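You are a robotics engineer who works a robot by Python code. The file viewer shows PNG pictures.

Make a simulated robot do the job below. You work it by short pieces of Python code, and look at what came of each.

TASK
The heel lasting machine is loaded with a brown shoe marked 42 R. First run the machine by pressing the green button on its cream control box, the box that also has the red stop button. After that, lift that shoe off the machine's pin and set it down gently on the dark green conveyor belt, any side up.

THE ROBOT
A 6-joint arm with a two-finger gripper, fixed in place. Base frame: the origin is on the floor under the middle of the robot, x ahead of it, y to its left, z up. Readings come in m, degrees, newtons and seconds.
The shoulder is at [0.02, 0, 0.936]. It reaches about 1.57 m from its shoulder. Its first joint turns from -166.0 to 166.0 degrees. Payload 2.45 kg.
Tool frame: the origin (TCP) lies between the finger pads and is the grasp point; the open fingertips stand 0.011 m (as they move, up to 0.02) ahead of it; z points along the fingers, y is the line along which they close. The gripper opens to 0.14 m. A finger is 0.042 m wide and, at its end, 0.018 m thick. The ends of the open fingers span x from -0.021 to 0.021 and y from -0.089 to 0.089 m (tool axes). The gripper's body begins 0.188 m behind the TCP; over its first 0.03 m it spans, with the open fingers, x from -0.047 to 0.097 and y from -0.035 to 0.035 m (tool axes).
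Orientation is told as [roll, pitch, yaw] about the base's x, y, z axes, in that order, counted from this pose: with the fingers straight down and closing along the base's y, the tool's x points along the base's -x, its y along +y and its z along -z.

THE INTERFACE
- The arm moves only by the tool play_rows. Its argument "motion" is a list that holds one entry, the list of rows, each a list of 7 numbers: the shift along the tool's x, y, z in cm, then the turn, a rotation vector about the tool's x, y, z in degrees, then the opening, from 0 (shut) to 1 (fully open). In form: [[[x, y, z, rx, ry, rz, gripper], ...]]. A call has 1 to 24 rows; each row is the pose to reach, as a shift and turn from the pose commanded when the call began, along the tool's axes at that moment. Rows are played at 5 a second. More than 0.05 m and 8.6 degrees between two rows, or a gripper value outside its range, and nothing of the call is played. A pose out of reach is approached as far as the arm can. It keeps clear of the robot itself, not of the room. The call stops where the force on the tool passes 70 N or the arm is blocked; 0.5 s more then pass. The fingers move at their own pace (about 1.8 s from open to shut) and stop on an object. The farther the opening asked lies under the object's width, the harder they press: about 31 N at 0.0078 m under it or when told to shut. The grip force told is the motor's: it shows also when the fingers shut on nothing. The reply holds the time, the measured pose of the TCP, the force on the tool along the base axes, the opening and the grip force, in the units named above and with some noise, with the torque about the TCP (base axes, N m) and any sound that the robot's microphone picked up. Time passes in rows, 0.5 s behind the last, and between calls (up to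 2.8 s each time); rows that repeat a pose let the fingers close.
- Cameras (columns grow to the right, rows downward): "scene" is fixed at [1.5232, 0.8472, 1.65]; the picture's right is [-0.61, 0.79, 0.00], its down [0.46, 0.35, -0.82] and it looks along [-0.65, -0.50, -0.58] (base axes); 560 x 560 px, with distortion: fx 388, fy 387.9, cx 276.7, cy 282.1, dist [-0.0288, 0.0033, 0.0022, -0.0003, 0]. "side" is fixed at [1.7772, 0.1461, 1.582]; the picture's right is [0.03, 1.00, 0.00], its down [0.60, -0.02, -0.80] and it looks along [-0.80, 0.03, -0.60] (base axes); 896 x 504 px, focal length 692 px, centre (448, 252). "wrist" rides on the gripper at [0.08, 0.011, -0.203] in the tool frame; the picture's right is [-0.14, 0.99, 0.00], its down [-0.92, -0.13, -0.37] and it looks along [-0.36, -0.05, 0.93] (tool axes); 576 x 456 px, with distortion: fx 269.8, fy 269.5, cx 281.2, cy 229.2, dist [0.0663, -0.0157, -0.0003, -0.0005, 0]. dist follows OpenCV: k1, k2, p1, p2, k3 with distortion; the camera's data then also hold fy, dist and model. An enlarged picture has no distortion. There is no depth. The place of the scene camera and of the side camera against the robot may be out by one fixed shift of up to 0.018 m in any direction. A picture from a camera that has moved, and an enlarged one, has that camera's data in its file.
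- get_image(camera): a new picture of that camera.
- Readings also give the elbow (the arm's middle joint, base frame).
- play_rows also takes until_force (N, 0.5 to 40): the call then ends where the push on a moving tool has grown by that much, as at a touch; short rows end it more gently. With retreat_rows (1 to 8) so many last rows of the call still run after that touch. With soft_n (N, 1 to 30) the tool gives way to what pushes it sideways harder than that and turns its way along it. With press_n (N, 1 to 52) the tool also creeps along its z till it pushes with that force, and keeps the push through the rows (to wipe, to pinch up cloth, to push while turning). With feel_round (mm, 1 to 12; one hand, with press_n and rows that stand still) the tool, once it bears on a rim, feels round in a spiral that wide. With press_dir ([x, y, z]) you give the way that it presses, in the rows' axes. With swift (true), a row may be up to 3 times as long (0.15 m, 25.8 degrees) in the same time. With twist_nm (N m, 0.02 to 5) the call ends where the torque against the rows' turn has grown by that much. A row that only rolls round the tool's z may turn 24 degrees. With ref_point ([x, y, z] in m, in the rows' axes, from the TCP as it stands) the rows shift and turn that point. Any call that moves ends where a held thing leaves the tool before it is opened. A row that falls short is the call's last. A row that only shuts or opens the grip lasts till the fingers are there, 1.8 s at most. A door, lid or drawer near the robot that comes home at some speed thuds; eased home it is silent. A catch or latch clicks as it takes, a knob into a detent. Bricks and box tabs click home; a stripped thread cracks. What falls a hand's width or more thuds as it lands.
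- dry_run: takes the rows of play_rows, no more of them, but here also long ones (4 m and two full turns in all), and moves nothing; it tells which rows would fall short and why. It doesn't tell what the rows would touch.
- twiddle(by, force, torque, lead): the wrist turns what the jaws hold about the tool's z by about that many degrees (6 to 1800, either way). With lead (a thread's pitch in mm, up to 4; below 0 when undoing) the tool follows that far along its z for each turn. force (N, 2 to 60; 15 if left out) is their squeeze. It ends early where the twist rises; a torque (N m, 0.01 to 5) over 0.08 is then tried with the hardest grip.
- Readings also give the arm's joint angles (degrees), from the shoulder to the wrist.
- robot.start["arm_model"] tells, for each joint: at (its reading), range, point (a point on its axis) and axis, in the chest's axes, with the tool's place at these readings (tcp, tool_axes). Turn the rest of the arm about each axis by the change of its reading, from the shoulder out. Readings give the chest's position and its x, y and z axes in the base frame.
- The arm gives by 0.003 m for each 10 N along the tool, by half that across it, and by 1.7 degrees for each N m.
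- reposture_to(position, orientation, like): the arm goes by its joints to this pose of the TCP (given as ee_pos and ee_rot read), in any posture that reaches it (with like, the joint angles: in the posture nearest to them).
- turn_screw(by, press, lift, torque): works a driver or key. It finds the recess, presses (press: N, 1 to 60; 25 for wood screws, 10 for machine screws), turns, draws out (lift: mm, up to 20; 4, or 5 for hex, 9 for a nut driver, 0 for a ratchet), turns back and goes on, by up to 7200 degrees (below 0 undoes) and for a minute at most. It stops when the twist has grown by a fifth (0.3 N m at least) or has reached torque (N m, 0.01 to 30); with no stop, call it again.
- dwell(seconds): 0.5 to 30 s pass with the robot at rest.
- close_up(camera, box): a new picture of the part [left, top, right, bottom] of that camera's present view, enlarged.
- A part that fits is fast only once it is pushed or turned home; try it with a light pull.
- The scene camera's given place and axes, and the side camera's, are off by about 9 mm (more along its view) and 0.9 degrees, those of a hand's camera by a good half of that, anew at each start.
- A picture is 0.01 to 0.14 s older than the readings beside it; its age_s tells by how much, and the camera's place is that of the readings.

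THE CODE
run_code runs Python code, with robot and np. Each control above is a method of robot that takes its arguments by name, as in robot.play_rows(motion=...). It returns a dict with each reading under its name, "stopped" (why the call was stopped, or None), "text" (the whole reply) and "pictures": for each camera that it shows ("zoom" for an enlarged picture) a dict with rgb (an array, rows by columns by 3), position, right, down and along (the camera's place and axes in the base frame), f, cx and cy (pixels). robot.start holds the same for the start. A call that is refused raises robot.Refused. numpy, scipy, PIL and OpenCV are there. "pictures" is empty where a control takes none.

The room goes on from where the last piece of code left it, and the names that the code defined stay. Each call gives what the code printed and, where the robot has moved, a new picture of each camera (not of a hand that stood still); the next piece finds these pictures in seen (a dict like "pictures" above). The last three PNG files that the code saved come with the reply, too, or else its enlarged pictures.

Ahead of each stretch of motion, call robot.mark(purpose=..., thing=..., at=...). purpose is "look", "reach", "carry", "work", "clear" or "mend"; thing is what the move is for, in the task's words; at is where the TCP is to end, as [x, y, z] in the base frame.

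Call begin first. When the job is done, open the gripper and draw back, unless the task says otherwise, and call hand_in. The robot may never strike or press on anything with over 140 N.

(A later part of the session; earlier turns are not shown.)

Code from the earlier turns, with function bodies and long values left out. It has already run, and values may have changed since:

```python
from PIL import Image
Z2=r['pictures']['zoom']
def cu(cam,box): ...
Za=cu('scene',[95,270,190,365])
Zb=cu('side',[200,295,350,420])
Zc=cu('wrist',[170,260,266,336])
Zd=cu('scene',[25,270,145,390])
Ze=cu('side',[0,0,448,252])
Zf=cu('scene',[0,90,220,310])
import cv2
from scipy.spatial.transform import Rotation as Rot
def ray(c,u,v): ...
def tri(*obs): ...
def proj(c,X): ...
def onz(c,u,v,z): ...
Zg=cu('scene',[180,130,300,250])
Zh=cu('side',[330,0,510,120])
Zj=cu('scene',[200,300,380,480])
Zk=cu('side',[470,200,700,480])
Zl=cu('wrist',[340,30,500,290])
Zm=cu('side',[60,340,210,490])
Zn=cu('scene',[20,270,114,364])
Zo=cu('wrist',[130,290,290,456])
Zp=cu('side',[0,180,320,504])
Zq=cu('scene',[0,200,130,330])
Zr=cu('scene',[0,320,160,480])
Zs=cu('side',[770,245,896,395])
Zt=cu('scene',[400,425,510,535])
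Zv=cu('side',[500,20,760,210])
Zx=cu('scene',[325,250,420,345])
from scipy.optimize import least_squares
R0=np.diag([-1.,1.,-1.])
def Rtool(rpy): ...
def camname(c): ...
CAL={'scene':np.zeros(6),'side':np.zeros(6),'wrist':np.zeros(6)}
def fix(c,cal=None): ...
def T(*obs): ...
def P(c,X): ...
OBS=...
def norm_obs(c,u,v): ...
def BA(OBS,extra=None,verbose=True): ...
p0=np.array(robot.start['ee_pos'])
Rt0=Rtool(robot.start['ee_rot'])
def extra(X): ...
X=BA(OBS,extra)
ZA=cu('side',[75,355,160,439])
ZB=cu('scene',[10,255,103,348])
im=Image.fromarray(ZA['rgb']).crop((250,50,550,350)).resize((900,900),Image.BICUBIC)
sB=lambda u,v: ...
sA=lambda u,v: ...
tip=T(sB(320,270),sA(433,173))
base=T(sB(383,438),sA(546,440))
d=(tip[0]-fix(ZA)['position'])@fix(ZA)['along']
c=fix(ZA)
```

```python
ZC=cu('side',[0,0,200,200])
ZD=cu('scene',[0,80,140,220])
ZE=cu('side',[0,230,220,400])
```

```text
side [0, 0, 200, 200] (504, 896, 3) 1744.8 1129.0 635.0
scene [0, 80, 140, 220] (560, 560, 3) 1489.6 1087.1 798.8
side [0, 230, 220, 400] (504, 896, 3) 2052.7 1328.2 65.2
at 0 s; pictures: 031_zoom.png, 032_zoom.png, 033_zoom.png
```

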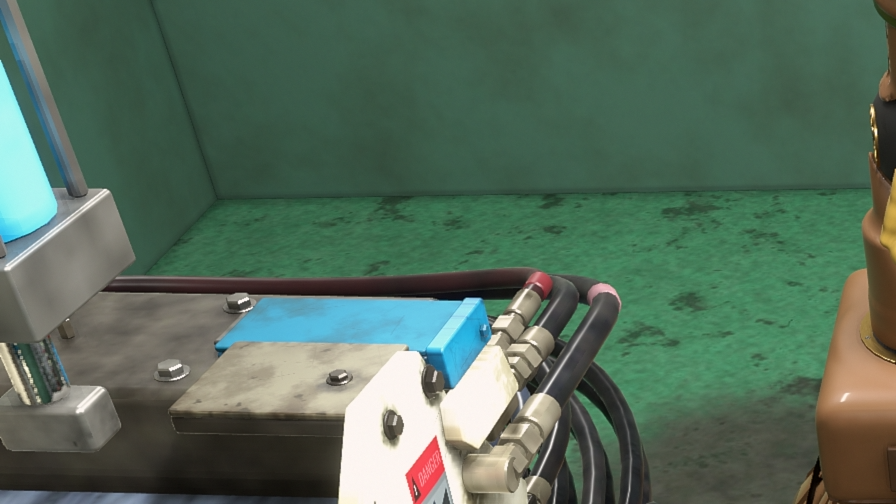

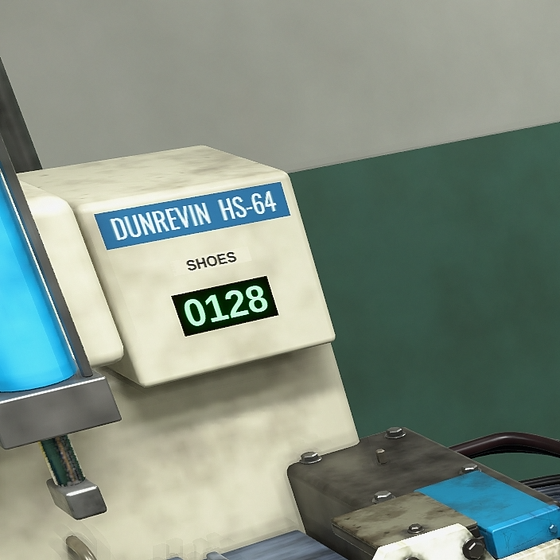

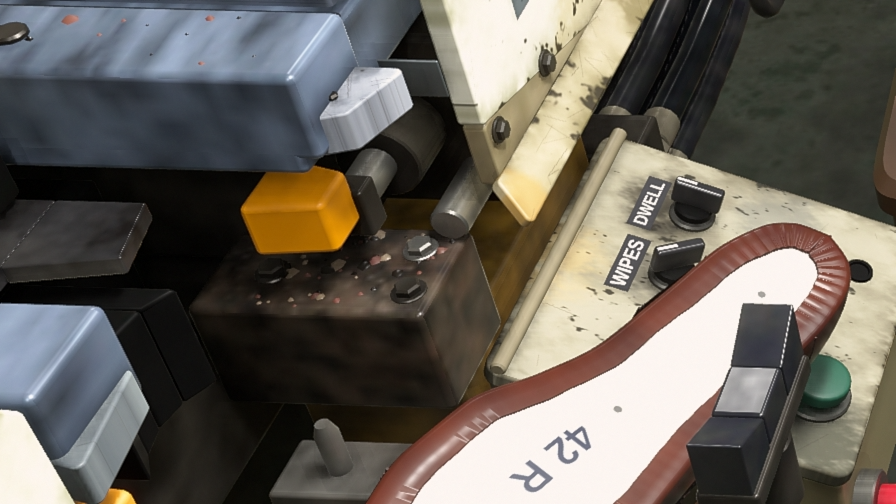

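```python
print('housing top far',T((ZD,105,377),(ZC,106,190)))
print('housing bot far',T((ZD,121,419),(ZC,135,259)))
print('housing bot near',T((ZD,2,450),(ZC,33,343)))
print('foot top far',T((ZD,98,487),(ZC,105,388)),'foot bot far',T((ZD,107,510),(ZC,121,425)),'foot bot near',T((ZD,76,519),(ZC,98,449)))
print('orange',T((ZB,332,61),(ZE,243,210)),T((ZB,367,78),(ZE,321,207)),T((ZB,398,35),(ZE,343,170)))
print('wiper far',T((Zq,262,205),(ZE,290,80)),'tab',T((Zq,344,225),(ZE,399,70)))
print('dark block',T((ZB,424,203),(ZE,424,318)),T((ZB,517,157),(ZE,468,236)),T((ZB,331,124),(ZE,192,310)))
print('rod',T((ZB,497,135),(ZE,449,222)))
print('near wiper',T((Zq,68,325),(ZE,130,372)))
print('near orange',T((Zq,60,368),(Zm,135,186)))
print('near dark block',T((ZB,88,298),(Zm,290,298)))
print('yellow tab near',T((Zq,52,473),(Zm,300,325)))
print('yellow tab far',T((Zq,421,347),(ZE,530,222)))
print('wipes knob',T((Za,249,156),(Zb,295,63)),'dwell',T((Za,292,130),(Zb,281,30)))
print('box corners',T((Za,205,398),(Zb,493,388)),T((Za,473,243),(Zb,592,62)))
print('green ring',T((Za,243,323),(Zb,458,277),(Zc,183,216)))
print('V lower corners',T((ZB,354,441),(Zb,377,430)),T((ZB,520,358),(Zb,441,222)))
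print('collar',T((ZB,430,466),(Zm,765,255)))
```

```text
housing top far (array([ 1.1407, -0.2244,  1.3386]), array([0.0006, 0.0006]))
housing bot far (array([ 1.1412, -0.2229,  1.311 ]), array([0.0004, 0.0004]))
housing bot near (array([ 1.2107, -0.2294,  1.3104]), array([0.0008, 0.0008]))
foot top far (array([ 1.1637, -0.2399,  1.2672]), array([0.0005, 0.0005])) foot bot far (array([ 1.164 , -0.2392,  1.2509]), array([0.0004, 0.0004])) foot bot near (array([ 1.1836, -0.2394,  1.2514]), array([0.0005, 0.0005]))
orange (array([ 1.0895, -0.3095,  1.0143]), array([0.0005, 0.0005])) (array([ 1.0884, -0.2763,  1.015 ]), array([0.0002, 0.0002])) (array([ 1.0707, -0.271 ,  1.0281]), array([0.0059, 0.0059]))
wiper far (array([ 1.1055, -0.2585,  1.0992]), array([0.0022, 0.0022])) tab (array([ 1.0662, -0.2345,  1.0737]), array([0.0018, 0.0018]))
dark block (array([ 1.093 , -0.2471,  0.9503]), array([0.001, 0.001])) (array([ 1.04  , -0.2428,  0.953 ]), array([0.0009, 0.0009])) (array([ 1.0856, -0.3534,  0.9533]), array([0.0002, 0.0002]))
rod (array([ 1.0455, -0.2465,  0.9679]), array([0.0001, 0.0001]))
near wiper (array([ 1.2392, -0.2755,  1.0654]), array([0.0002, 0.0002]))
near orange (array([ 1.2546, -0.2856,  1.0281]), array([0.0055, 0.0055]))
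near dark block (array([ 1.2582, -0.2507,  0.9772]), array([0.0067, 0.0067]))
yellow tab near (array([ 1.2957, -0.2245,  1.0002]), array([0.0006, 0.0006]))
yellow tab far (array([ 1.0522, -0.2061,  0.9733]), array([0.0007, 0.0007]))
wipes knob (array([ 0.9558, -0.165 ,  0.8739]), array([0.001, 0.001])) dwell (array([ 0.9159, -0.1824,  0.8593]), array([0.001, 0.001]))
box corners (array([ 1.0631, -0.0816,  0.8075]), array([0.0011, 0.0011])) (array([ 0.8849, -0.067 ,  0.8099]), array([0., 0.]))
green ring (array([ 1.0199, -0.1008,  0.8222]), array([0.0007, 0.0018, 0.0012]))
V lower corners (array([ 1.2273, -0.0659,  0.9709]), array([0.0002, 0.0002])) (array([ 1.1469, -0.0601,  0.9725]), array([0.002, 0.002]))
collar (array([ 1.1802, -0.1242,  0.8907]), array([0.0004, 0.0004]))
at 0 s; pictures: none, as the robot has not moved
```

```python
ZF=cu('side',[495,130,580,214])
ZG=cu('side',[625,100,745,184])
ZH=cu('scene',[445,270,538,363])
```

```text
side [495, 130, 580, 214] (504, 896, 3) 4154.2 -89.0 732.0
side [625, 100, 745, 184] (504, 896, 3) 4154.2 -974.0 912.0
scene [445, 270, 538, 363] (560, 560, 3) 2270.3 -990.3 78.2
at 0 s; pictures: 034_zoom.png, 035_zoom.png, 036_zoom.png
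```

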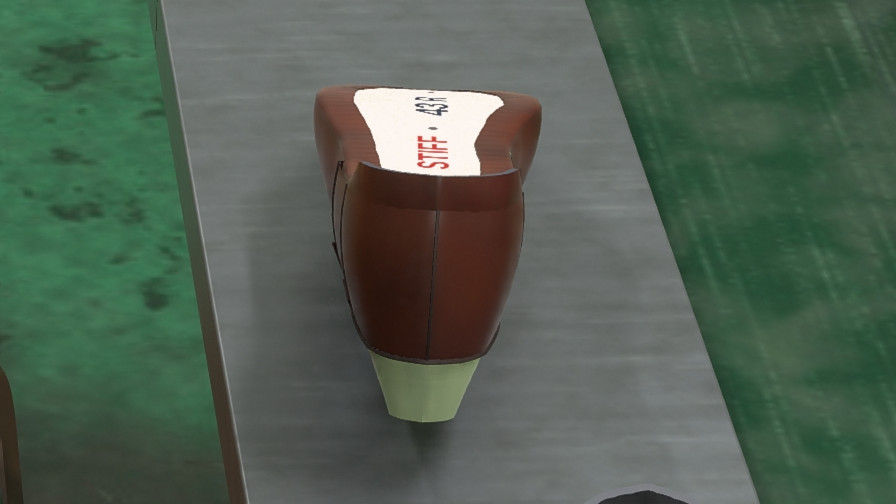

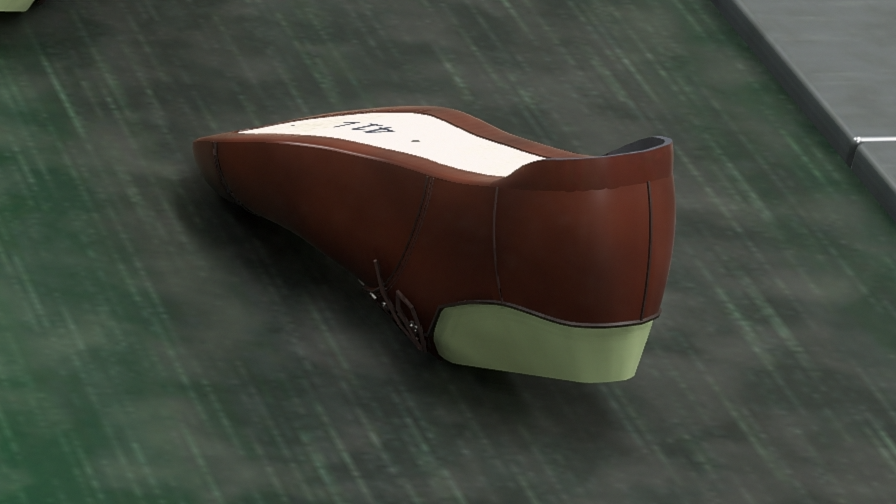

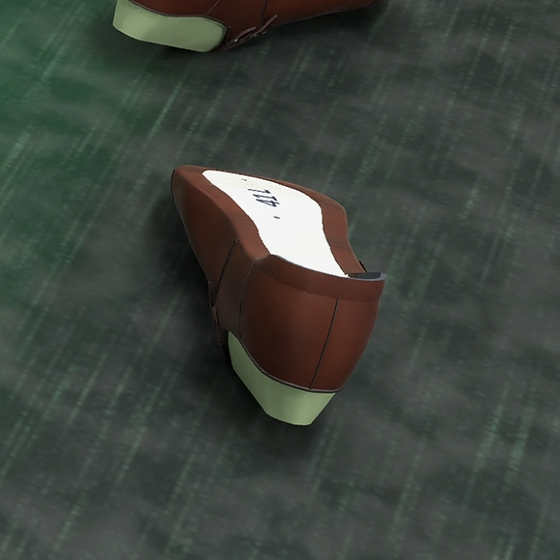

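```python
ZI=cu('side',[790,245,890,329])
ZJ=cu('side',[100,298,310,462])
ZK=cu('scene',[28,255,143,370])
```

```text
side [790, 245, 890, 329] (504, 896, 3) 4154.2 -1792.0 42.0
side [100, 298, 310, 462] (504, 896, 3) 2127.8 1194.8 -141.4
scene [28, 255, 143, 370] (560, 560, 3) 1848.2 1198.5 135.3
at 0 s; pictures: 037_zoom.png, 038_zoom.png, 039_zoom.png
```

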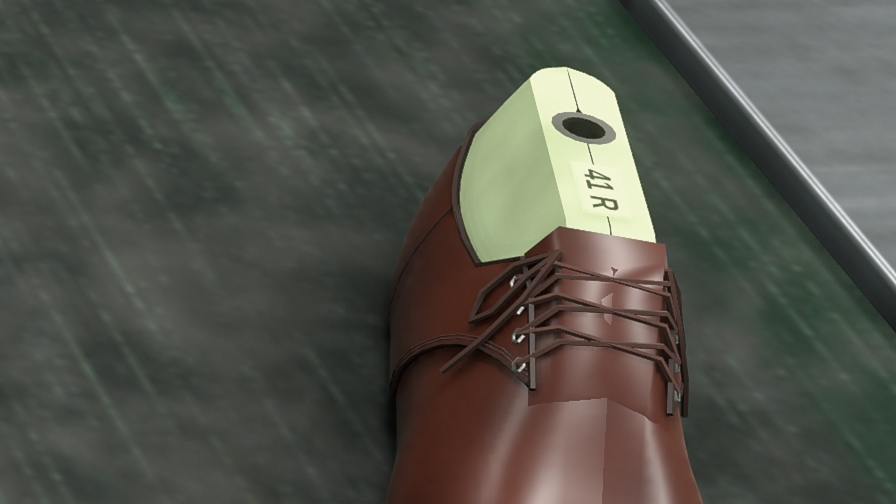

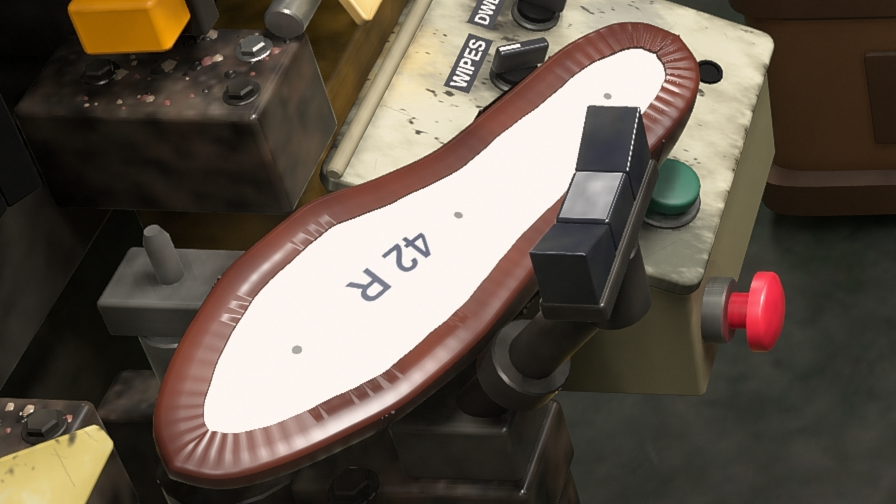

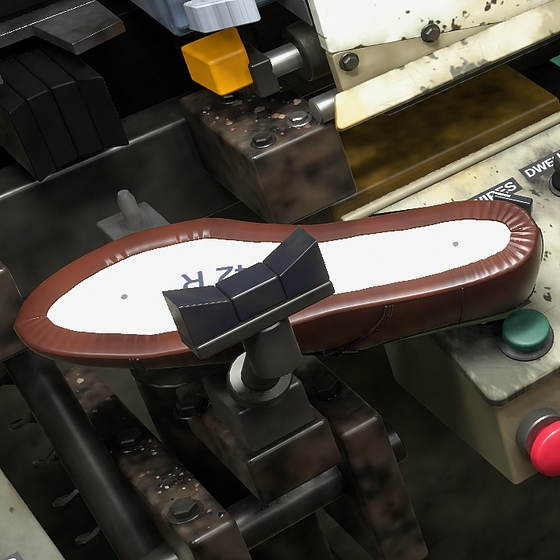

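```python
def white_contour(z,seed,thr=205):
    a=z['rgb'].astype(int); m=((a.min(2)>thr)&(a.max(2)-a.min(2)<25)).astype(np.uint8)
    n,l=cv2.connectedComponents(m); k=np.isin(l,[l[s[1],s[0]] for s in seed if l[s[1],s[0]]>0]).astype(np.uint8)
    cs,_=cv2.findContours(k,cv2.RETR_EXTERNAL,cv2.CHAIN_APPROX_NONE)
    return [c[:,0].astype(float) for c in cs]
def rays(c,uv):
    d=np.array(c['along'])+((uv[:,0]-c['cx'])/c['f'])[:,None]*c['right']+((uv[:,1]-c['cy'])/c['f'])[:,None]*c['down']
    return d/np.linalg.norm(d,axis=1)[:,None]
def match(z1,cs1,z2,cs2,step=6):
    c1,c2=fix(z1),fix(z2);out=[]
    b=c2['position']-c1['position']
    for C in cs1:
        for uv in C[::step]:
            d1=rays(c1,uv[None])[0];nrm=np.cross(b,d1)
            for D in cs2:
                s=rays(c2,D)@nrm
                for i in np.where(s*np.roll(s,-1)<0)[0]:
                    j=(i+1)%len(D);t=s[i]/(s[i]-s[j]);w=D[i]*(1-t)+D[j]*t
                    out.append(tri((c1,*uv),(c2,*w))[0])
    return np.array(out)
cJ=white_contour(ZJ,[(400,300)]);cK=white_contour(ZK,[(100,300),(400,255)])
pts=match(ZJ,cJ,ZK,cK)
u=X['Rtoe']-X['Rheel'];u/=np.linalg.norm(u);nn=np.cross([0,0,1],u);nn/=np.linalg.norm(nn);w=np.cross(u,nn)
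L=(pts-X['Rheel'])@np.stack([u,nn,w],1)
L=L[np.abs(L[:,2])<0.014]
for s in np.arange(-0.03,0.24,0.015):
    k=L[(L[:,0]>=s)&(L[:,0]<s+0.015)]
    a=k[k[:,1]>0];b=k[k[:,1]<0]
    print(round(s,3),np.median(a,0)[1:]*1000 if len(a) else None,np.median(b,0)[1:]*1000 if len(b) else None)
# 43R
h=T((Zx,208,235),(ZF,436,172));m=T((Zx,286,209),(ZF,433,128));t=T((Zx,350,192),(ZF,430,92))
print('43 mid,toe',m,t)
st=T((Zx,152,229),(ZF,439,209));sb=T((Zx,130,317),(ZF,428,360));cb=T((Zx,133,357),(ZF,422,422))
print('43 seam top',st,'seam bottom',sb,'cone back',cb)
m2=T((ZH,277,217),(ZG,416,141));t2=T((ZH,246,180),(ZG,293,125));st2=T((ZH,338,299),(ZG,648,182));sb2=T((ZH,310,390),(ZG,641,322));cb2=T((ZH,298,425),(ZG,627,379))
print('41L',m2,t2,st2,sb2,cb2)
print('41R',T((Zt,428,110),(ZI,584,128)),T((Zt,470,78),(ZI,567,68)),T((Zt,358,169),(ZI,611,235)))
```

```text
-0.03 [12.422  -3.2029] [-14.1506   4.0029]
-0.015 [15.6028 -5.8098] [-18.1431   4.6076]
0.0 None [-17.925    5.4031]
0.015 None [-18.2578   4.2452]
0.03 None [-18.892    3.9887]
0.045 [19.6056 -8.1388] [-18.0096   5.0718]
0.06 [25.4329 -3.6335] [-16.7834   5.352 ]
0.075 None [-26.1353  -2.6204]
0.09 None [-33.8768  -3.0928]
0.105 None [-20.8052   9.7254]
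0.12 None [-27.9607   9.0398]
0.135 None [-28.6366  12.8383]
0.15 [40.1052  2.2954] [-26.5817  13.3107]
0.165 [31.0447 -7.95  ] [-26.1475  12.742 ]
0.18 [31.0064 -5.6056] [-24.7413   9.8837]
0.195 [24.0421 -6.083 ] [-20.3832   5.6821]
0.21 [26.4942 -0.3318] [-14.0847   0.505 ]
0.225 [ 2.1113 -9.9072] [-6.2875 -6.0949]
0.24 None None
43 mid,toe (array([0.2739, 0.4   , 0.7757]), array([0.0001, 0.0001])) (array([0.1855, 0.4123, 0.7455]), array([0.0004, 0.0004]))
43 seam top (array([0.4353, 0.3757, 0.835 ]), array([0.0046, 0.0046])) seam bottom (array([0.4482, 0.3746, 0.7754]), array([0.0028, 0.0028])) cone back (array([0.4393, 0.3764, 0.7402]), array([0.0011, 0.0011]))
41L (array([0.1111, 0.8099, 0.7637]), array([0.0005, 0.0005])) (array([0.0312, 0.7824, 0.7328]), array([0.0003, 0.0003])) (array([0.2437, 0.8578, 0.8094]), array([0.0003, 0.0003])) (array([0.258 , 0.8632, 0.7518]), array([0.0004, 0.0004])) (array([0.2554, 0.8649, 0.7229]), array([0.0002, 0.0002]))
41R (array([0.755 , 0.9317, 0.7782]), array([0.0005, 0.0005])) (array([0.7195, 0.9449, 0.7747]), array([0.0002, 0.0002])) (array([0.8111, 0.9116, 0.7805]), array([0.0004, 0.0004]))
at 0 s; pictures: none, as the robot has not moved
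```

```python
AM=robot.start['arm_model'];CH=np.array([0,0,0.936])
def fk(q):
    R=np.eye(3);t=np.zeros(3);pts=[]
    for i in range(7):
        a=np.array(AM['axis'][i]);p=np.array(AM['point'][i]);pts.append(R@p+t+CH)
        if i==2: continue
        Ri=Rot.from_rotvec(a/np.linalg.norm(a)*np.radians(q[i]-AM['at'][i])).as_matrix()
        t=R@(p-Ri@p)+t;R=R@Ri
    return R@np.array(AM['tcp'])+t+CH,R@np.array(AM['tool_axes']).T,pts
def ik(p,R,q0=None):
    q0=np.array(AM['at'] if q0 is None else q0,float)
    def f(q):
        a,B,_=fk(q);return np.r_[(a-p)*10,Rot.from_matrix(B@R.T).as_rotvec(),q[2]*0.01]
    return least_squares(f,q0).x
PIN=np.array([1.1708,-0.2608,0.0]);MY=np.radians(-4.6)
RM=Rot.from_euler('z',MY).as_matrix()
def toM(p): return (np.array(p)-PIN)@RM
def frM(p): return np.array(p)@RM.T+PIN
BOX={'V':[(-.041,.041),(.173,.199),(.968,1.006)],'Vstem':[(-.016,.016),(.168,.203),(.93,.97)],'Vrod':[(-.012,.012),(.14,.18),(.89,.94)],'collar':[(-.02,.02),(.118,.157),(.8,.905)],
'blk':[(-.016,.016),(-.025,.03),(.8,.9394)],'pin':[(-.006,.006),(-.006,.006),(.93,.966)],'housing':[(-.036,.036),(-.2,.036),(1.31,1.8)],'foot':[(-.011,.011),(-.022,.022),(1.25,1.31)]}
for s,nm in((1,'N'),(-1,'F')):
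    def mx(a,b): return tuple(sorted((s*a,s*b)))
    BOX['wiper'+nm]=[mx(.065,.2),(-.3,0.),(1.05,1.105)];BOX['tab'+nm]=[mx(.078,.112),(-.1,.022),(1.055,1.085)]
    BOX['orange'+nm]=[mx(.079,.12),(-.06,-.018),(.985,1.03)];BOX['dark'+nm]=[mx(.077,.136),(-.2,.009),(.85,.96)];BOX['plate'+nm]=[mx(.12,.3),(-.2,.047),(.965,1.155)]
def bdist(Pw,rad=0.):
    M=toM(Pw);o={}
    for k,b in BOX.items():
        b=np.array(b);d=np.maximum(b[:,0]-M,M-b[:,1]);o[k]=(np.linalg.norm(np.maximum(d,0),axis=1)+np.minimum(d.max(1),0)-rad).min()
    return o
def hand_pts(wd):
    p=[]
    for h in np.linspace(-0.016,0.17,24):
        out=0.0998-0.29*max(h,0)-(0.14-wd)/2*(0.185-h)/0.185
        for s in(1,-1):
            for x in np.linspace(-.021,.021,7):
                for y in(out,out-0.026): p.append((x,s*y,-h))
    for h in(0.188,0.21,0.235):
        for x in(0.07,0.103):
            for y in(-0.006,0.01,0.027): p.append((x,y,-h))
    for h in np.linspace(0.17,0.3,8):
        for a in np.linspace(0,6.28,16): p.append((0.048*np.cos(a),0.042*np.sin(a),-h))
    return np.array(p)
def clear(p,R,wd,q0=None,n=4):
    o=bdist(hand_pts(wd)@R.T+p);q=ik(p,R,q0);_,_,J=fk(q)
    arm=np.array([J[5]+(J[4]-J[5])*t for t in np.linspace(0,1,20)]);o2=bdist(arm,0.05)
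    o.update({'arm-'+k:v for k,v in o2.items()})
    return [(k,round(float(v)*1000)) for k,v in sorted(o.items(),key=lambda a:a[1])[:n]],q
def Rlean(uu,nn_,ww,th):
    a=np.cos(np.radians(th))*ww+np.sin(np.radians(th))*uu
    z=-a;y=nn_;x=np.cross(y,z);return np.stack([x,y,z],1)
def rolled(phi):
    c,s=np.cos(np.radians(phi)),np.sin(np.radians(phi));return u,nn*c-w*s,w*c+nn*s
us,ns,ws=rolled(17)
for ug in(0.055,0.065):
  for th in(22,26):
    for phi in(4,8,12):
        pg=X['Rheel']+ug*us-0.02*ws;Rg=Rlean(*rolled(phi),th)
        c,q=clear(pg,Rg,0.085)
        Sp=np.stack([RM[:,1],-RM[:,0],[0,0,1]],1);S=np.stack([us,ns,ws],1)
        Rp=Sp@S.T@Rg;pp=frM([0,-0.002,1.029+0.033])+Sp@S.T@(pg-X['Rheel'])
        c2,q2=clear(pp,Rp,0.065,n=3)
        print(ug,th,phi,c,'|',c2)
print(q,q2)
```

```text
0.055 22 4 [('V', 7), ('Vstem', 13), ('plateF', 13), ('Vrod', 17)] | [('foot', 12), ('housing', 15), ('tabF', 21)]
0.055 22 8 [('V', 2), ('Vstem', 9), ('Vrod', 15), ('plateF', 16)] | [('foot', 6), ('housing', 14), ('tabF', 20)]
0.055 22 12 [('V', -2), ('Vstem', 5), ('Vrod', 12), ('collar', 17)] | [('foot', 6), ('housing', 14), ('tabF', 20)]
0.055 26 4 [('V', 6), ('Vstem', 12), ('plateF', 12), ('Vrod', 14)] | [('tabF', 21), ('foot', 23), ('tabN', 24)]
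0.055 26 8 [('V', 2), ('Vstem', 9), ('Vrod', 11), ('plateF', 16)] | [('tabF', 20), ('foot', 21), ('tabN', 22)]
0.055 26 12 [('V', -2), ('Vstem', 5), ('Vrod', 9), ('collar', 15)] | [('tabF', 21), ('foot', 21), ('tabN', 21)]
0.065 22 4 [('V', 6), ('Vrod', 9), ('Vstem', 10), ('collar', 12)] | [('foot', 19), ('housing', 23), ('tabF', 25)]
0.065 22 8 [('V', 2), ('Vrod', 7), ('Vstem', 8), ('collar', 9)] | [('foot', 16), ('housing', 22), ('tabF', 26)]
0.065 22 12 [('V', -3), ('Vrod', 4), ('Vstem', 5), ('collar', 9)] | [('foot', 16), ('housing', 22), ('tabF', 27)]
0.065 26 4 [('Vrod', 5), ('V', 6), ('Vstem', 10), ('collar', 10)] | [('tabF', 25), ('tabN', 31), ('foot', 33)]
0.065 26 8 [('V', 1), ('Vrod', 4), ('Vstem', 8), ('collar', 8)] | [('tabF', 26), ('tabN', 30), ('foot', 31)]
0.065 26 12 [('V', -2), ('Vrod', 0), ('Vstem', 5), ('collar', 6)] | [('tabF', 26), ('tabN', 28), ('foot', 31)]
[  6.7448  66.8185  -0.      24.6052  -3.3693 110.8766  23.8085] [  2.8611  67.8457  -0.       8.9297 -27.1535 106.6432 -96.6607]
at 0 s; pictures: none, as the robot has not moved
```

```python
for j4 in(2,5,10,15,20,30):
    q=np.array(AM['at']);q[3]=j4;_,_,J=fk(q);print(j4,np.linalg.norm(J[5]-J[1]))
Sp=np.stack([RM[:,1],-RM[:,0],[0,0,1]],1)
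for th in(22,26,30,35):
    for rel in(-10,-5,0,3,6,9,12):
        c,s=np.cos(np.radians(rel)),np.sin(np.radians(rel))
        R=Rlean(Sp[:,0],Sp[:,1]*c+Sp[:,2]*s,Sp[:,2]*c-Sp[:,1]*s,th)
        p=frM([0,0.06,1.009+0.032]);wr=p-0.32*R[:,2];q=ik(p,R,[3,66,0,20,-20,105,-90])
        print(th,rel,round(np.linalg.norm(wr-[0.02,0,0.936]),4),q.round(0))
# roll from heel part of insole
k=L[(L[:,0]>-0.035)&(L[:,0]<0.075)]
A=np.c_[np.ones(len(k)),k[:,0],k[:,1]]
wt=np.ones(len(k))
for _ in range(20):
    co=np.linalg.lstsq(A*wt[:,None],k[:,2]*wt,rcond=None)[0];r=k[:,2]-A@co;wt=1/np.sqrt(1+(r/0.001)**2)
print(co,np.degrees(np.arctan(co[1:])),len(k))
```

```text
2 1.2514718614572478
5 1.2530051268630849
10 1.2536791931967952
15 1.252000784589406
20 1.247973232978444
30 1.2329073526033363
22 -10 1.1851 [  4.  50.  -0.  47. -23.  75. -83.]
22 -5 1.2104 [  4.  53.  -0.  39. -22.  83. -87.]
22 0 1.2352 [  4.  58.   0.  29. -22.  93. -91.]
22 3 1.2498 [  4.  63.   0.  18. -22. 101. -94.]
22 6 1.2641 [  4.  67.  -0.   9. -23. 107. -97.]
22 9 1.2781 [  4.  68.  -0.   9. -24. 107. -98.]
22 12 1.2917 [  4.  68.  -0.   9. -24. 107. -99.]
26 -10 1.184 [  3.  50.   0.  48. -27.  75. -81.]
26 -5 1.2086 [  3.  54.   0.  40. -26.  83. -85.]
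26 0 1.2327 [  3.  58.   0.  30. -26.  92. -89.]
26 3 1.2468 [  3.  62.  -0.  21. -26.  99. -93.]
26 6 1.2607 [  3.  68.  -0.   9. -27. 107. -97.]
26 9 1.2743 [  3.  68.  -0.   9. -28. 107. -99.]
26 12 1.2876 [   3.   68.    0.    9.  -28.  107. -100.]
30 -10 1.1831 [  2.  50.   0.  48. -32.  76. -78.]
30 -5 1.2068 [  2.  54.   0.  41. -30.  83. -83.]
30 0 1.23 [  2.  58.   0.  31. -30.  92. -88.]
30 3 1.2437 [  2.  62.   0.  24. -30.  98. -92.]
30 6 1.2571 [  2.  68.   0.   9. -31. 107. -97.]
30 9 1.2703 [  2.  69.  -0.   9. -32. 107. -99.]
30 12 1.2831 [   2.   69.   -0.    9.  -32.  107. -100.]
35 -10 1.1822 [  1.  51.   0.  48. -37.  77. -76.]
35 -5 1.2047 [  1.  54.  -0.  41. -36.  84. -81.]
35 0 1.2267 [  1.  58.   0.  33. -35.  91. -86.]
35 3 1.2397 [  1.  61.  -0.  26. -35.  97. -90.]
35 6 1.2524 [  1.  67.   0.  14. -36. 104. -96.]
35 9 1.2649 [  1.  69.   0.   9. -37. 107. -99.]
35 12 1.2771 [   1.   69.   -0.    9.  -37.  107. -101.]
[ 0.0001 -0.0199 -0.2894] [ -1.1413 -16.1393] 66
at 0 s; pictures: none, as the robot has not moved
```

```python
from scipy.spatial.transform import Slerp
from scipy.interpolate import CubicSpline,PchipInterpolator
CMD={'p':p0.copy(),'R':Rt0.copy(),'g':1.0}
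def rows_of(poses):
    out=[]
    for p,R,g in poses:
        out.append([*map(float,CMD['R'].T@(p-CMD['p'])*100),*map(float,np.degrees(Rot.from_matrix(CMD['R'].T@R).as_rotvec())),float(np.clip(g,0,1))])
    return out
def ease(t): return t*t*(3-2*t)
def line(p,R,g,n,prof=ease):
    sl=Slerp([0,1],Rot.from_matrix([CMD['R'],R]))
    return [(CMD['p']+(p-CMD['p'])*prof(i/n),sl(prof(i/n)).as_matrix(),CMD['g']+(g-CMD['g'])*prof(i/n)) for i in range(1,n+1)]
def spline(way,n,ts=None,prof=ease):
    W=[(CMD['p'],CMD['R'],CMD['g'])]+list(way)
    Pp=np.array([a[0] for a in W]);RV=np.array([Rot.from_matrix(a[1]@CMD['R'].T).as_rotvec() for a in W]);G=np.array([a[2] for a in W])
    if ts is None:
        d=np.linalg.norm(np.diff(Pp,axis=0),axis=1)+0.2*np.linalg.norm(np.diff(RV,axis=0),axis=1)+1e-4;ts=np.r_[0,np.cumsum(d)]/d.sum()
    f=PchipInterpolator(ts,np.c_[Pp,RV,G]);o=[]
    for i in range(1,n+1):
        v=f(prof(i/n));o.append((v[:3],Rot.from_rotvec(v[3:6]).as_matrix()@CMD['R'],v[6]))
    return o
def steps(poses):
    W=[(CMD['p'],CMD['R'],0)]+poses
    return max(np.linalg.norm(a[0]-b[0]) for a,b in zip(W,W[1:])),max(np.degrees(Rot.from_matrix(a[1].T@b[1]).magnitude()) for a,b in zip(W,W[1:]))
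LAST={}
def play(poses,**kw):
    r=robot.play_rows(motion=[rows_of(poses)],**kw);print(r['text']);LAST['r']=r
    pm=np.array(r['ee_pos']);Rm=Rtool(r['ee_rot'])
    if r['stopped'] or 'press_n' in kw or 'soft_n' in kw: CMD.update(p=pm,R=Rm,g=poses[-1][2])
    else: CMD.update(p=poses[-1][0].copy(),R=poses[-1][1].copy(),g=poses[-1][2])
    print('err mm',(pm-poses[-1][0])*1000,'deg',np.degrees(Rot.from_matrix(Rm@poses[-1][1].T).as_rotvec()))
    return r
def check(poses,wd=None):
    q=LAST['r']['joint angles'] if 'r' in LAST else None
    for p,R,g in poses:
        c,q=clear(p,R,wd or g*0.14,q,n=2);print(p.round(3),c,q.round(0))
    print('steps',steps(poses))
us,ns,ws=rolled(16)
uh=np.array([u[0],u[1],0]);uh/=np.linalg.norm(uh)
pg=X['Rheel']+0.06*us-0.02*ws;Rg=Rlean(*rolled(11),26)
pre=pg-0.04*uh+np.array([0,0,0.125])-0.002*nn
path=line(pre,Rg,0.085/0.14,16)
check(path[7::2]);print(steps(path))
print(robot.dry_run(motion=[rows_of(path)])['text'])
robot.mark(purpose='reach',thing='brown shoe 42 R',at=[float(a) for a in pg])
r=play(path)
```

```text
[ 0.909 -0.004  1.085] [('plateF', 100), ('wiperF', 166)] [-0. 32.  0. 75. -1. 85. 16.]
[ 0.965 -0.049  1.065] [('plateF', 64), ('wiperF', 114)] [ 2. 39. -0. 63. -2. 92. 19.]
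[ 1.014 -0.088  1.048] [('plateF', 34), ('wiperF', 81)] [  4.  47.   0.  50.  -2. 101.  21.]
[ 1.049 -0.116  1.036] [('plateF', 12), ('tabF', 47)] [  6.  55.  -0.  37.  -2. 109.  23.]
[ 1.062 -0.126  1.031] [('plateF', 4), ('V', 32)] [  6.  58.  -0.  30.  -2. 114.  24.]
steps (np.float64(0.20349576332860914), np.float64(18.943375604528995))
(np.float64(0.037956729292738696), np.float64(3.5333835356103953))
every row is in reach
time_s: 3.9
ee_pos: [1.06, -0.127, 1.0297]
ee_rot: [-11.4, 18.9, -32.6]
contact_force: [-0.7, 0.5, -0.3]
moment: [-0.04, 0.04, 0.01]
width: 0.0844
finger_force: 0.3
joint angles: [6.2, 57.7, 0.0, 31.3, -2.3, 112.8, 23.9]
elbow: [0.6326, -0.0666, 1.2671]
joints allow a turn about the tool's z of: [140.0, -190.0]
chest position: [0.0009, -0.0002, 0.9364]
chest axes: [[1.0, -0.0004, -0.0002], [0.0004, 1.0, 0.0], [0.0002, 0.0, 1.0]]
err mm [-1.7115 -0.6324 -1.2223] deg [ 0.1166 -0.0959  0.1353]
at 4 s; pictures: scene, wrist, side
```

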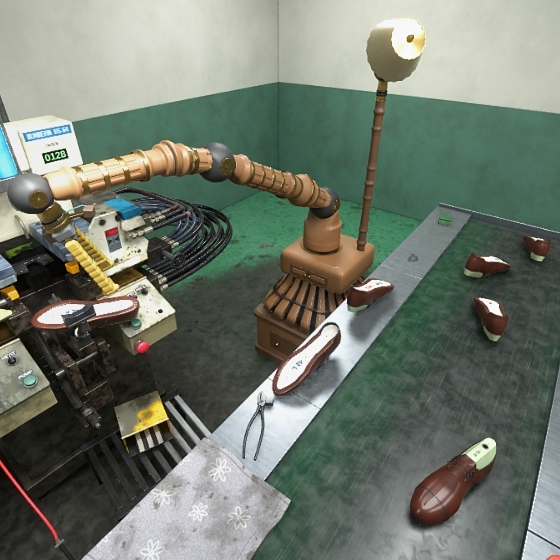

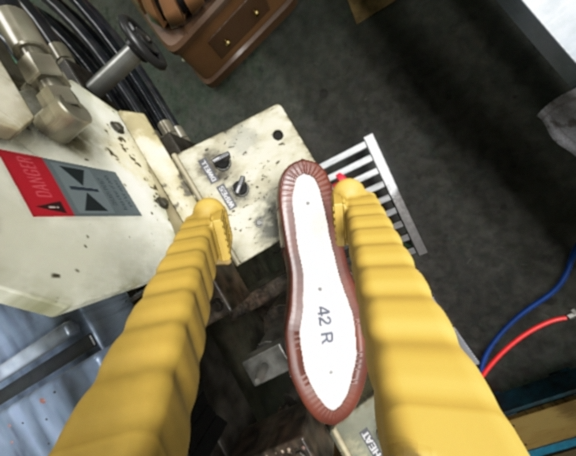

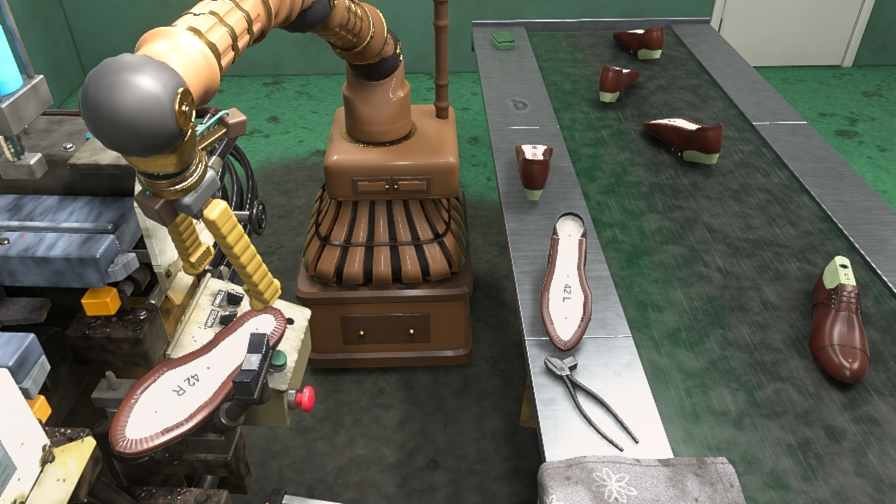

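```python
r1=LAST['r'];p1=np.array(r1['ee_pos']);R1=Rtool(r1['ee_rot'])
W1=cu('wrist',[190,140,400,305])
W2=cu('wrist',[210,270,410,440])
S1=cu('side',[140,180,330,400])
```

```text
wrist [190, 140, 400, 305] (454, 576, 3) 746.7 250.6 245.3
wrist [210, 270, 410, 440] (454, 576, 3) 747.1 210.1 -111.7
side [140, 180, 330, 400] (504, 896, 3) 1586.1 936.0 164.9
at 4 s; pictures: 043_zoom.png, 044_zoom.png, 045_zoom.png
```

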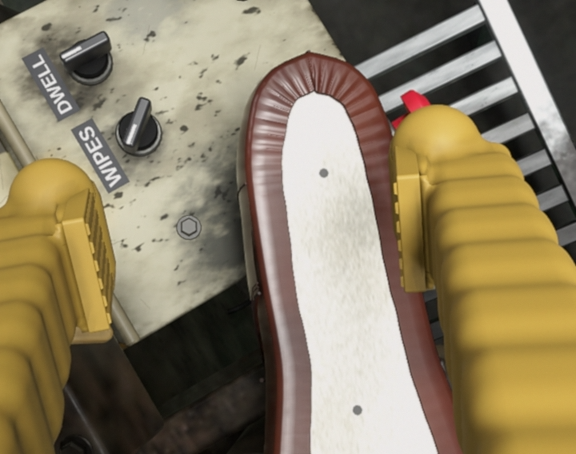

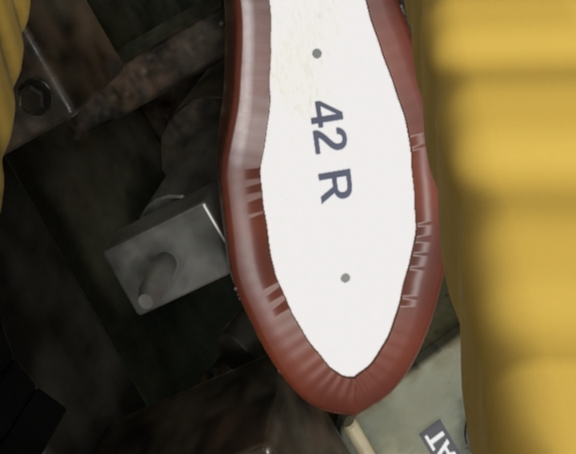

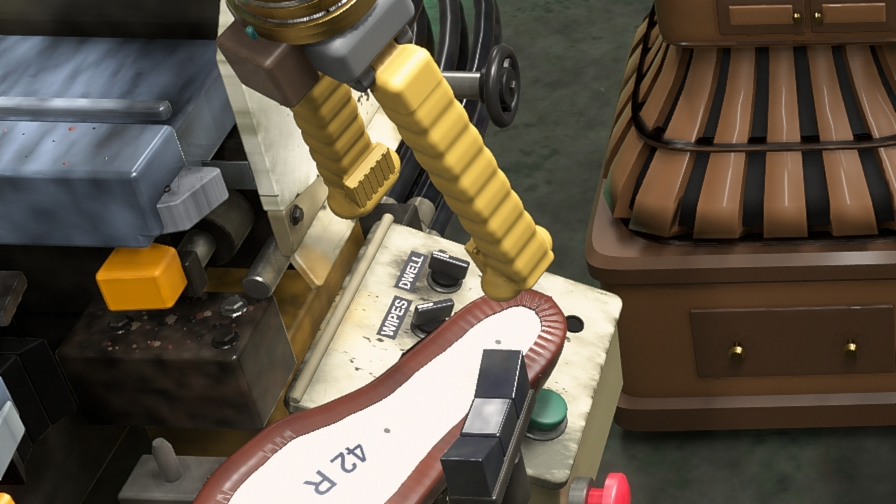

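```python
C1=cu('scene',[30,205,165,340])
```

```text
scene [30, 205, 165, 340] (560, 560, 3) 1575.6 1014.5 321.2
at 4 s; pictures: 046_zoom.png
```

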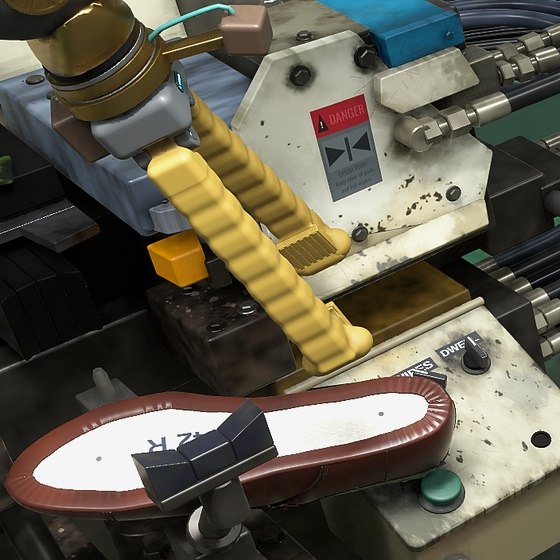

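```python
OBS['Rheel'].append((W1,323.5,173));OBS['Rtoe'].append((W2,345,278))
OBS['Rmid']=[(ZJ,458.5,215),(W1,357.5,410)]
OBS['pintip']=[sB(320,270),sA(433,173),(W2,145,301)]
OBS['blk1']=[sB(192,423),sA(116,603),(W2,138,315)]
OBS['blk2']=[sB(430,316),sA(315,272),(W2,105,252)]
OBS['wtoe']=[(Zn,103,299),(Zm,423,331),(W2,350,377)]
OBS['blank'].append((seen['wrist'],278,134.5))
OBS['seamtop'].append((W1,309,53))
X=BA(OBS,extra)
```

```text
scene [  6.193  -14.2196  -0.3722] [0.563  0.4441 0.4126]
side [ -2.7562 -13.2666 -11.157 ] [ 0.1653 -0.2032  0.145 ]
wrist [1.5086 0.9562 6.814 ] [-0.4574 -0.1663 -0.0933]
shift [-5.5738 -0.7948 11.2562]
green [ 1.0223 -0.0966  0.8368] [1.1, 1.5, 0.9]
Lheel [0.6713 0.4139 0.8024] [0.3, 0.2, 0.1]
Lmid [0.7652 0.398  0.7748] [0.4, 0.4, 0.3]
Ltoe [0.8487 0.3837 0.7461] [0.2, 0.3, 0.3]
seamL [0.8522 0.3121 0.6988] [1.4, 0.6, 0.7]
seamR [0.853  0.5108 0.6991] [0.6, 0.9, 1.0]
pl1 [1.108  0.4323 0.7019] [0.3, 0.3]
pl2 [1.0954 0.4595 0.7049] [0.3, 0.3]
plp [0.9449 0.3626 0.7153] [0.3, 0.3]
hole41 [0.7576 0.9295 0.7785] [0.8, 1.0]
crease41 [0.957  0.8579 0.7312] [0.2, 0.3]
Rheel [ 1.0472 -0.1094  0.9203] [0.2, 0.2, 0.2, 0.1]
Rtoe [ 1.2137 -0.1955  0.9437] [0.7, 0.5, 0.4]
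Va [ 1.225  -0.0894  1.0073] [0.4, 0.2]
Vb [ 1.1483 -0.0626  1.0072] [0.6, 0.3]
Vc [ 1.1469 -0.0838  1.0076] [0.3, 0.2]
Vd [ 1.2261 -0.0686  1.0068] [0.8, 0.4]
knob [ 0.2967 -0.0708  0.1954] [0.5, 0.5]
seam2 [-0.0018  0.3124  0.6993] [0.3, 0.3]
bolt [ 1.2556 -0.1063  0.6232] [0.7, 0.6]
rod [ 1.2612 -0.0457  0.6033] [1.5, 1.4]
blank [ 0.9276 -0.0935  0.8255] [0.1, 0.3, 0.7]
ballR [0.7665 0.0364 1.1397] [1.5, 0.8]
ballL [0.7664 0.2013 1.1402] [0.5, 0.3]
seamtop [ 1.0028 -0.0848  0.9175] [1.4, 1.4, 0.4, 0.8]
Rmid [ 1.1348 -0.1534  0.9348] [0.4, 0.4]
pintip [ 1.1726 -0.2592  0.9697] [0.4, 0.3, 0.4]
blk1 [ 1.1859 -0.2843  0.9421] [0.5, 0.0, 0.5]
blk2 [ 1.1557 -0.2814  0.9423] [0.6, 0.9, 1.1]
wtoe [ 1.2504 -0.2185  0.9407] [0.4, 1.3, 1.6]
at 4 s; pictures: none, as the robot has not moved
```

```python
u=X['Rtoe']-X['Rheel'];u/=np.linalg.norm(u);nn=np.cross([0,0,1],u);nn/=np.linalg.norm(nn);w=np.cross(u,nn)
cW=white_contour(W1,[(340,300),(320,130),(370,430)],thr=170)
pts=match(W1,cW,ZK,cK,step=3);pts2=match(W1,cW,ZJ,cJ,step=3)
for pp_ in(pts,pts2):
    L=(pp_-X['Rheel'])@np.stack([u,nn,w],1);k=L[(np.abs(L[:,2]+0.29*L[:,1])<0.005)&(L[:,0]>-0.035)&(L[:,0]<0.075)]
    A=np.c_[np.ones(len(k)),k[:,0],k[:,1]];wt=np.ones(len(k))
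    for _ in range(20):
        co=np.linalg.lstsq(A*wt[:,None],k[:,2]*wt,rcond=None)[0];r=k[:,2]-A@co;wt=1/np.sqrt(1+(r/0.001)**2)
    print(co,np.degrees(np.arctan(co[1:])),len(k))
us,ns,ws=rolled(16);S=np.stack([us,ns,ws],1)
def inS(c,a,b,depths=(0,-0.015,-0.03)):
    p,d=ray(fix(c),a,b);p=(p-X['Rheel'])@S;d=d@S
    return [((p+d*(z-p[2])/d[2])*1000).round(0)[:2] for z in depths]
for a,b in[(238,170),(244,240),(255,310),(264,380),(265,440),(391,150),(423,295),(436,350),(445,405),(457,445),(300,312),(392,312)]:
    print((a,b),inS(W1,a,b))
print('cam in shoe frame',(fix(W1)['position']-X['Rheel'])@S)
PIN=np.array([*X['pintip'][:2],0.0]);Vc=(X['Va']+X['Vb']+X['Vc']+X['Vd'])/4
print(toM(Vc),toM(X['Va']),toM(X['Vb']),toM(X['Vc']),toM(X['Vd']))
sh=np.array([0.001,0,0.003])
BOX['V']=[(-.041,.041),(.172,.198),(.971,1.008)]
```

```text
[ 0.0007 -0.0267 -0.3835] [ -1.5291 -20.9816] 184
[ 0.0011 -0.0186 -0.3753] [ -1.0655 -20.5725] 137
(238, 170) [array([ -6., -36.]), array([ -8., -35.]), array([-11., -35.])]
(244, 240) [array([ 24., -37.]), array([ 23., -36.]), array([ 21., -36.])]
(255, 310) [array([ 54., -36.]), array([ 54., -35.]), array([ 54., -35.])]
(264, 380) [array([ 82., -36.]), array([ 84., -35.]), array([ 85., -35.])]
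(265, 440) [array([107., -38.]), array([109., -38.]), array([112., -38.])]
(391, 150) [array([-6., 30.]), array([-9., 33.]), array([-12.,  37.])]
(423, 295) [array([56., 35.]), array([56., 38.]), array([56., 42.])]
(436, 350) [array([79., 37.]), array([81., 41.]), array([82., 45.])]
(445, 405) [array([102.,  37.]), array([104.,  41.]), array([107.,  45.])]
(457, 445) [array([119.,  40.]), array([122.,  44.]), array([125.,  48.])]
(300, 312) [array([ 57., -17.]), array([ 57., -16.]), array([ 57., -15.])]
(392, 312) [array([61., 21.]), array([62., 24.]), array([62., 27.])]
cam in shoe frame [ 0.0518 -0.0447  0.3105]
[-0.0007  0.1836  1.0072] [0.0387 0.1735 1.0073] [-0.04    0.194   1.0072] [-0.0396  0.1727  1.0076] [0.0381 0.1942 1.0068]
at 4 s; pictures: none, as the robot has not moved
```

```python
from scipy.spatial import cKDTree
def subcontour(z,seeds,frac=0.6,up=4):
    a=z['rgb'].astype(np.float32)[:,:,1]
    A=cv2.resize(a,None,fx=up,fy=up,interpolation=cv2.INTER_CUBIC)
    wv=np.median([a[s[1],s[0]] for s in seeds]);thr=70+(wv-70)*frac
    m=(A>thr).astype(np.uint8);m=cv2.morphologyEx(m,cv2.MORPH_OPEN,cv2.getStructuringElement(cv2.MORPH_ELLIPSE,(5*up+1,5*up+1)))
    n,l=cv2.connectedComponents(m);k=np.isin(l,[l[s[1]*up,s[0]*up] for s in seeds if l[s[1]*up,s[0]*up]>0]).astype(np.uint8)
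    cs,_=cv2.findContours(k,cv2.RETR_EXTERNAL,cv2.CHAIN_APPROX_NONE)
    return np.vstack([(c[:,0]+0.5)/up-0.5 for c in cs])
def onplane(z,uv,o,nrm):
    c=fix(z);d=rays(c,uv);t=((o-c['position'])@nrm)/(d@nrm);return c['position']+d*t[:,None]
cw=subcontour(W1,[(320,130),(300,160)]);ck=subcontour(Za,[(100,220)]);cj=subcontour(Zb,[(300,170),(400,100)])
for ph in(14,16,17,18,19,20,22):
    a,b,c_=rolled(ph);c_=c_*np.cos(0.02)+a*np.sin(0.02);Sx=np.stack([a,b],1)
    o=[]
    for z,cc in((W1,cw),(Za,ck),(Zb,cj)):
        q=(onplane(z,cc,X['Rheel'],c_)-X['Rheel'])@Sx
        e=[]
        for s0 in(-0.015,0.0,0.03,0.045):
            k=q[np.abs(q[:,0]-s0)<0.002];e.append((round(1000*np.median(k[k[:,1]<0,1]),1) if (k[:,1]<0).any() else None,round(1000*np.median(k[k[:,1]>0,1]),1) if (k[:,1]>0).any() else None))
        o.append(([tuple(float(x) if x is not None else None for x in t) for t in e],round(float(q[:,0].min()*1000),1)))
    print(ph);[print('   ',x) for x in o]
print('box bolt/knobs',T((W1,92,65),(Za,292,130),(Zb,281,30)),T((W1,139,133),(Zb,253,110)))
```

```text
14
    ([(-15.1, 15.3), (-17.6, 17.1), (-17.6, 19.3), (-17.8, 20.2)], -35.0)
    ([(-17.7, 16.3), (-20.3, 19.2), (-19.4, 22.9), (-20.4, 23.1)], -34.6)
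    ([(-17.4, 16.1), (-19.4, 9.7), (-18.9, 8.8), (-19.6, 18.0)], -35.8)
16
    ([(-15.2, 15.4), (-17.6, 17.3), (-17.6, 19.4), (-17.8, 20.4)], -35.0)
    ([(-17.2, 15.8), (-19.7, 18.6), (-18.8, 22.2), (-19.8, 22.5)], -34.6)
    ([(-17.0, 15.9), (-19.0, 9.2), (-18.5, 8.7), (-19.2, 18.1)], -35.7)
17
    ([(-15.2, 15.5), (-17.6, 17.3), (-17.6, 19.5), (-17.8, 20.5)], -35.0)
    ([(-16.9, 15.6), (-19.4, 18.4), (-18.5, 21.9), (-19.5, 22.2)], -34.6)
    ([(-16.8, 15.8), (-18.9, 8.9), (-18.3, 8.8), (-19.0, 18.1)], -35.7)
18
    ([(-15.2, 15.6), (-17.6, 17.4), (-17.6, 19.6), (-17.8, 20.6)], -35.0)
    ([(-16.7, 15.4), (-19.1, 18.2), (-18.3, 21.7), (-19.2, 21.9)], -34.6)
    ([(-16.5, 15.7), (-18.7, 8.6), (-18.1, 8.7), (-18.8, 18.1)], -35.7)
19
    ([(-15.1, 15.6), (-17.7, 17.5), (-17.7, 19.7), (-17.9, 20.7)], -35.0)
    ([(-16.5, 15.2), (-18.9, 17.9), (-18.0, 21.4), (-18.9, 21.6)], -34.6)
    ([(-16.3, 15.7), (-18.5, 8.3), (-17.9, 8.7), (-18.6, 18.0)], -35.7)
20
    ([(-15.2, 15.7), (-17.7, 17.5), (-17.7, 19.8), (-17.9, 20.8)], -35.0)
    ([(-16.3, 15.0), (-18.7, 17.7), (-17.8, 21.2), (-18.7, 21.4)], -34.6)
    ([(-16.1, 15.6), (-18.4, 8.2), (-17.8, 8.7), (-18.5, 17.9)], -35.7)
22
    ([(-15.3, 15.9), (-17.8, 17.7), (-17.8, 20.1), (-18.0, 21.0)], -35.0)
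    ([(-15.9, 14.6), (-18.2, 17.3), (-17.3, 20.7), (-18.2, 20.9)], -34.5)
    ([(-15.8, 15.5), (-18.1, 7.9), (-17.5, 8.7), (-18.2, 17.8)], -35.6)
box bolt/knobs (array([ 0.9203, -0.1806,  0.8632]), array([0.0012, 0.0018, 0.0007])) (array([ 0.9655, -0.182 ,  0.8606]), array([0.0001, 0.0001]))
at 4 s; pictures: none, as the robot has not moved
```

```python
for a,b in[(692,390),(660,290),(633,200),(603,100),(575,5),(152,395),(172,300),(195,200),(220,100),(245,5),(585,330),(612,400),(255,335),(236,420),(565,190),(530,90),(500,5),(275,190),(296,90),(317,5)]:
    p,d=ray(fix(Zh),a,b);p=Rt0.T@(p-p0);d=Rt0.T@d
    print((a,b),[((p+d*(x-p[0])/d[0])*1000).round(1)[1:] for x in(-0.016,0.016)])
```

```text
(692, 390) [array([100.2, -12.1]), array([102.6,   2. ])]
(660, 290) [array([ 87.7, -50.8]), array([ 89.7, -37.9])]
(633, 200) [array([ 77.6, -84.3]), array([ 79.3, -72.5])]
(603, 100) [array([  66.8, -120. ]), array([  68.2, -109.3])]
(575, 5) [array([  57.2, -152.5]), array([  58.2, -142.9])]
(152, 395) [array([-98.9, -13.7]), array([-102.8,    0.4])]
(172, 300) [array([-88.5, -50. ]), array([-92.1, -37.1])]
(195, 200) [array([-77.3, -86.7]), array([-80.5, -74.9])]
(220, 100) [array([ -65.8, -121.9]), array([ -68.7, -111.3])]
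(245, 5) [array([ -54.9, -154. ]), array([ -57.4, -144.4])]
(585, 330) [array([ 60.6, -36.1]), array([ 61.7, -22.7])]
(612, 400) [array([70.6, -8.7]), array([72. ,  5.6])]
(255, 335) [array([-59.5, -36.2]), array([-62.2, -22.9])]
(236, 420) [array([-68.8,  -3.2]), array([-71.8,  11.2])]
(565, 190) [array([ 53.5, -88.3]), array([ 54.4, -76.6])]
(530, 90) [array([  41.5, -123.8]), array([  42.1, -113.2])]
(500, 5) [array([  31.6, -152.9]), array([  31.9, -143.2])]
(275, 190) [array([-48.8, -89.8]), array([-51.2, -78.2])]
(296, 90) [array([ -39.4, -125. ]), array([ -41.4, -114.4])]
(317, 5) [array([ -30.5, -153.7]), array([ -32.3, -144.1])]
at 4 s; pictures: none, as the robot has not moved
```

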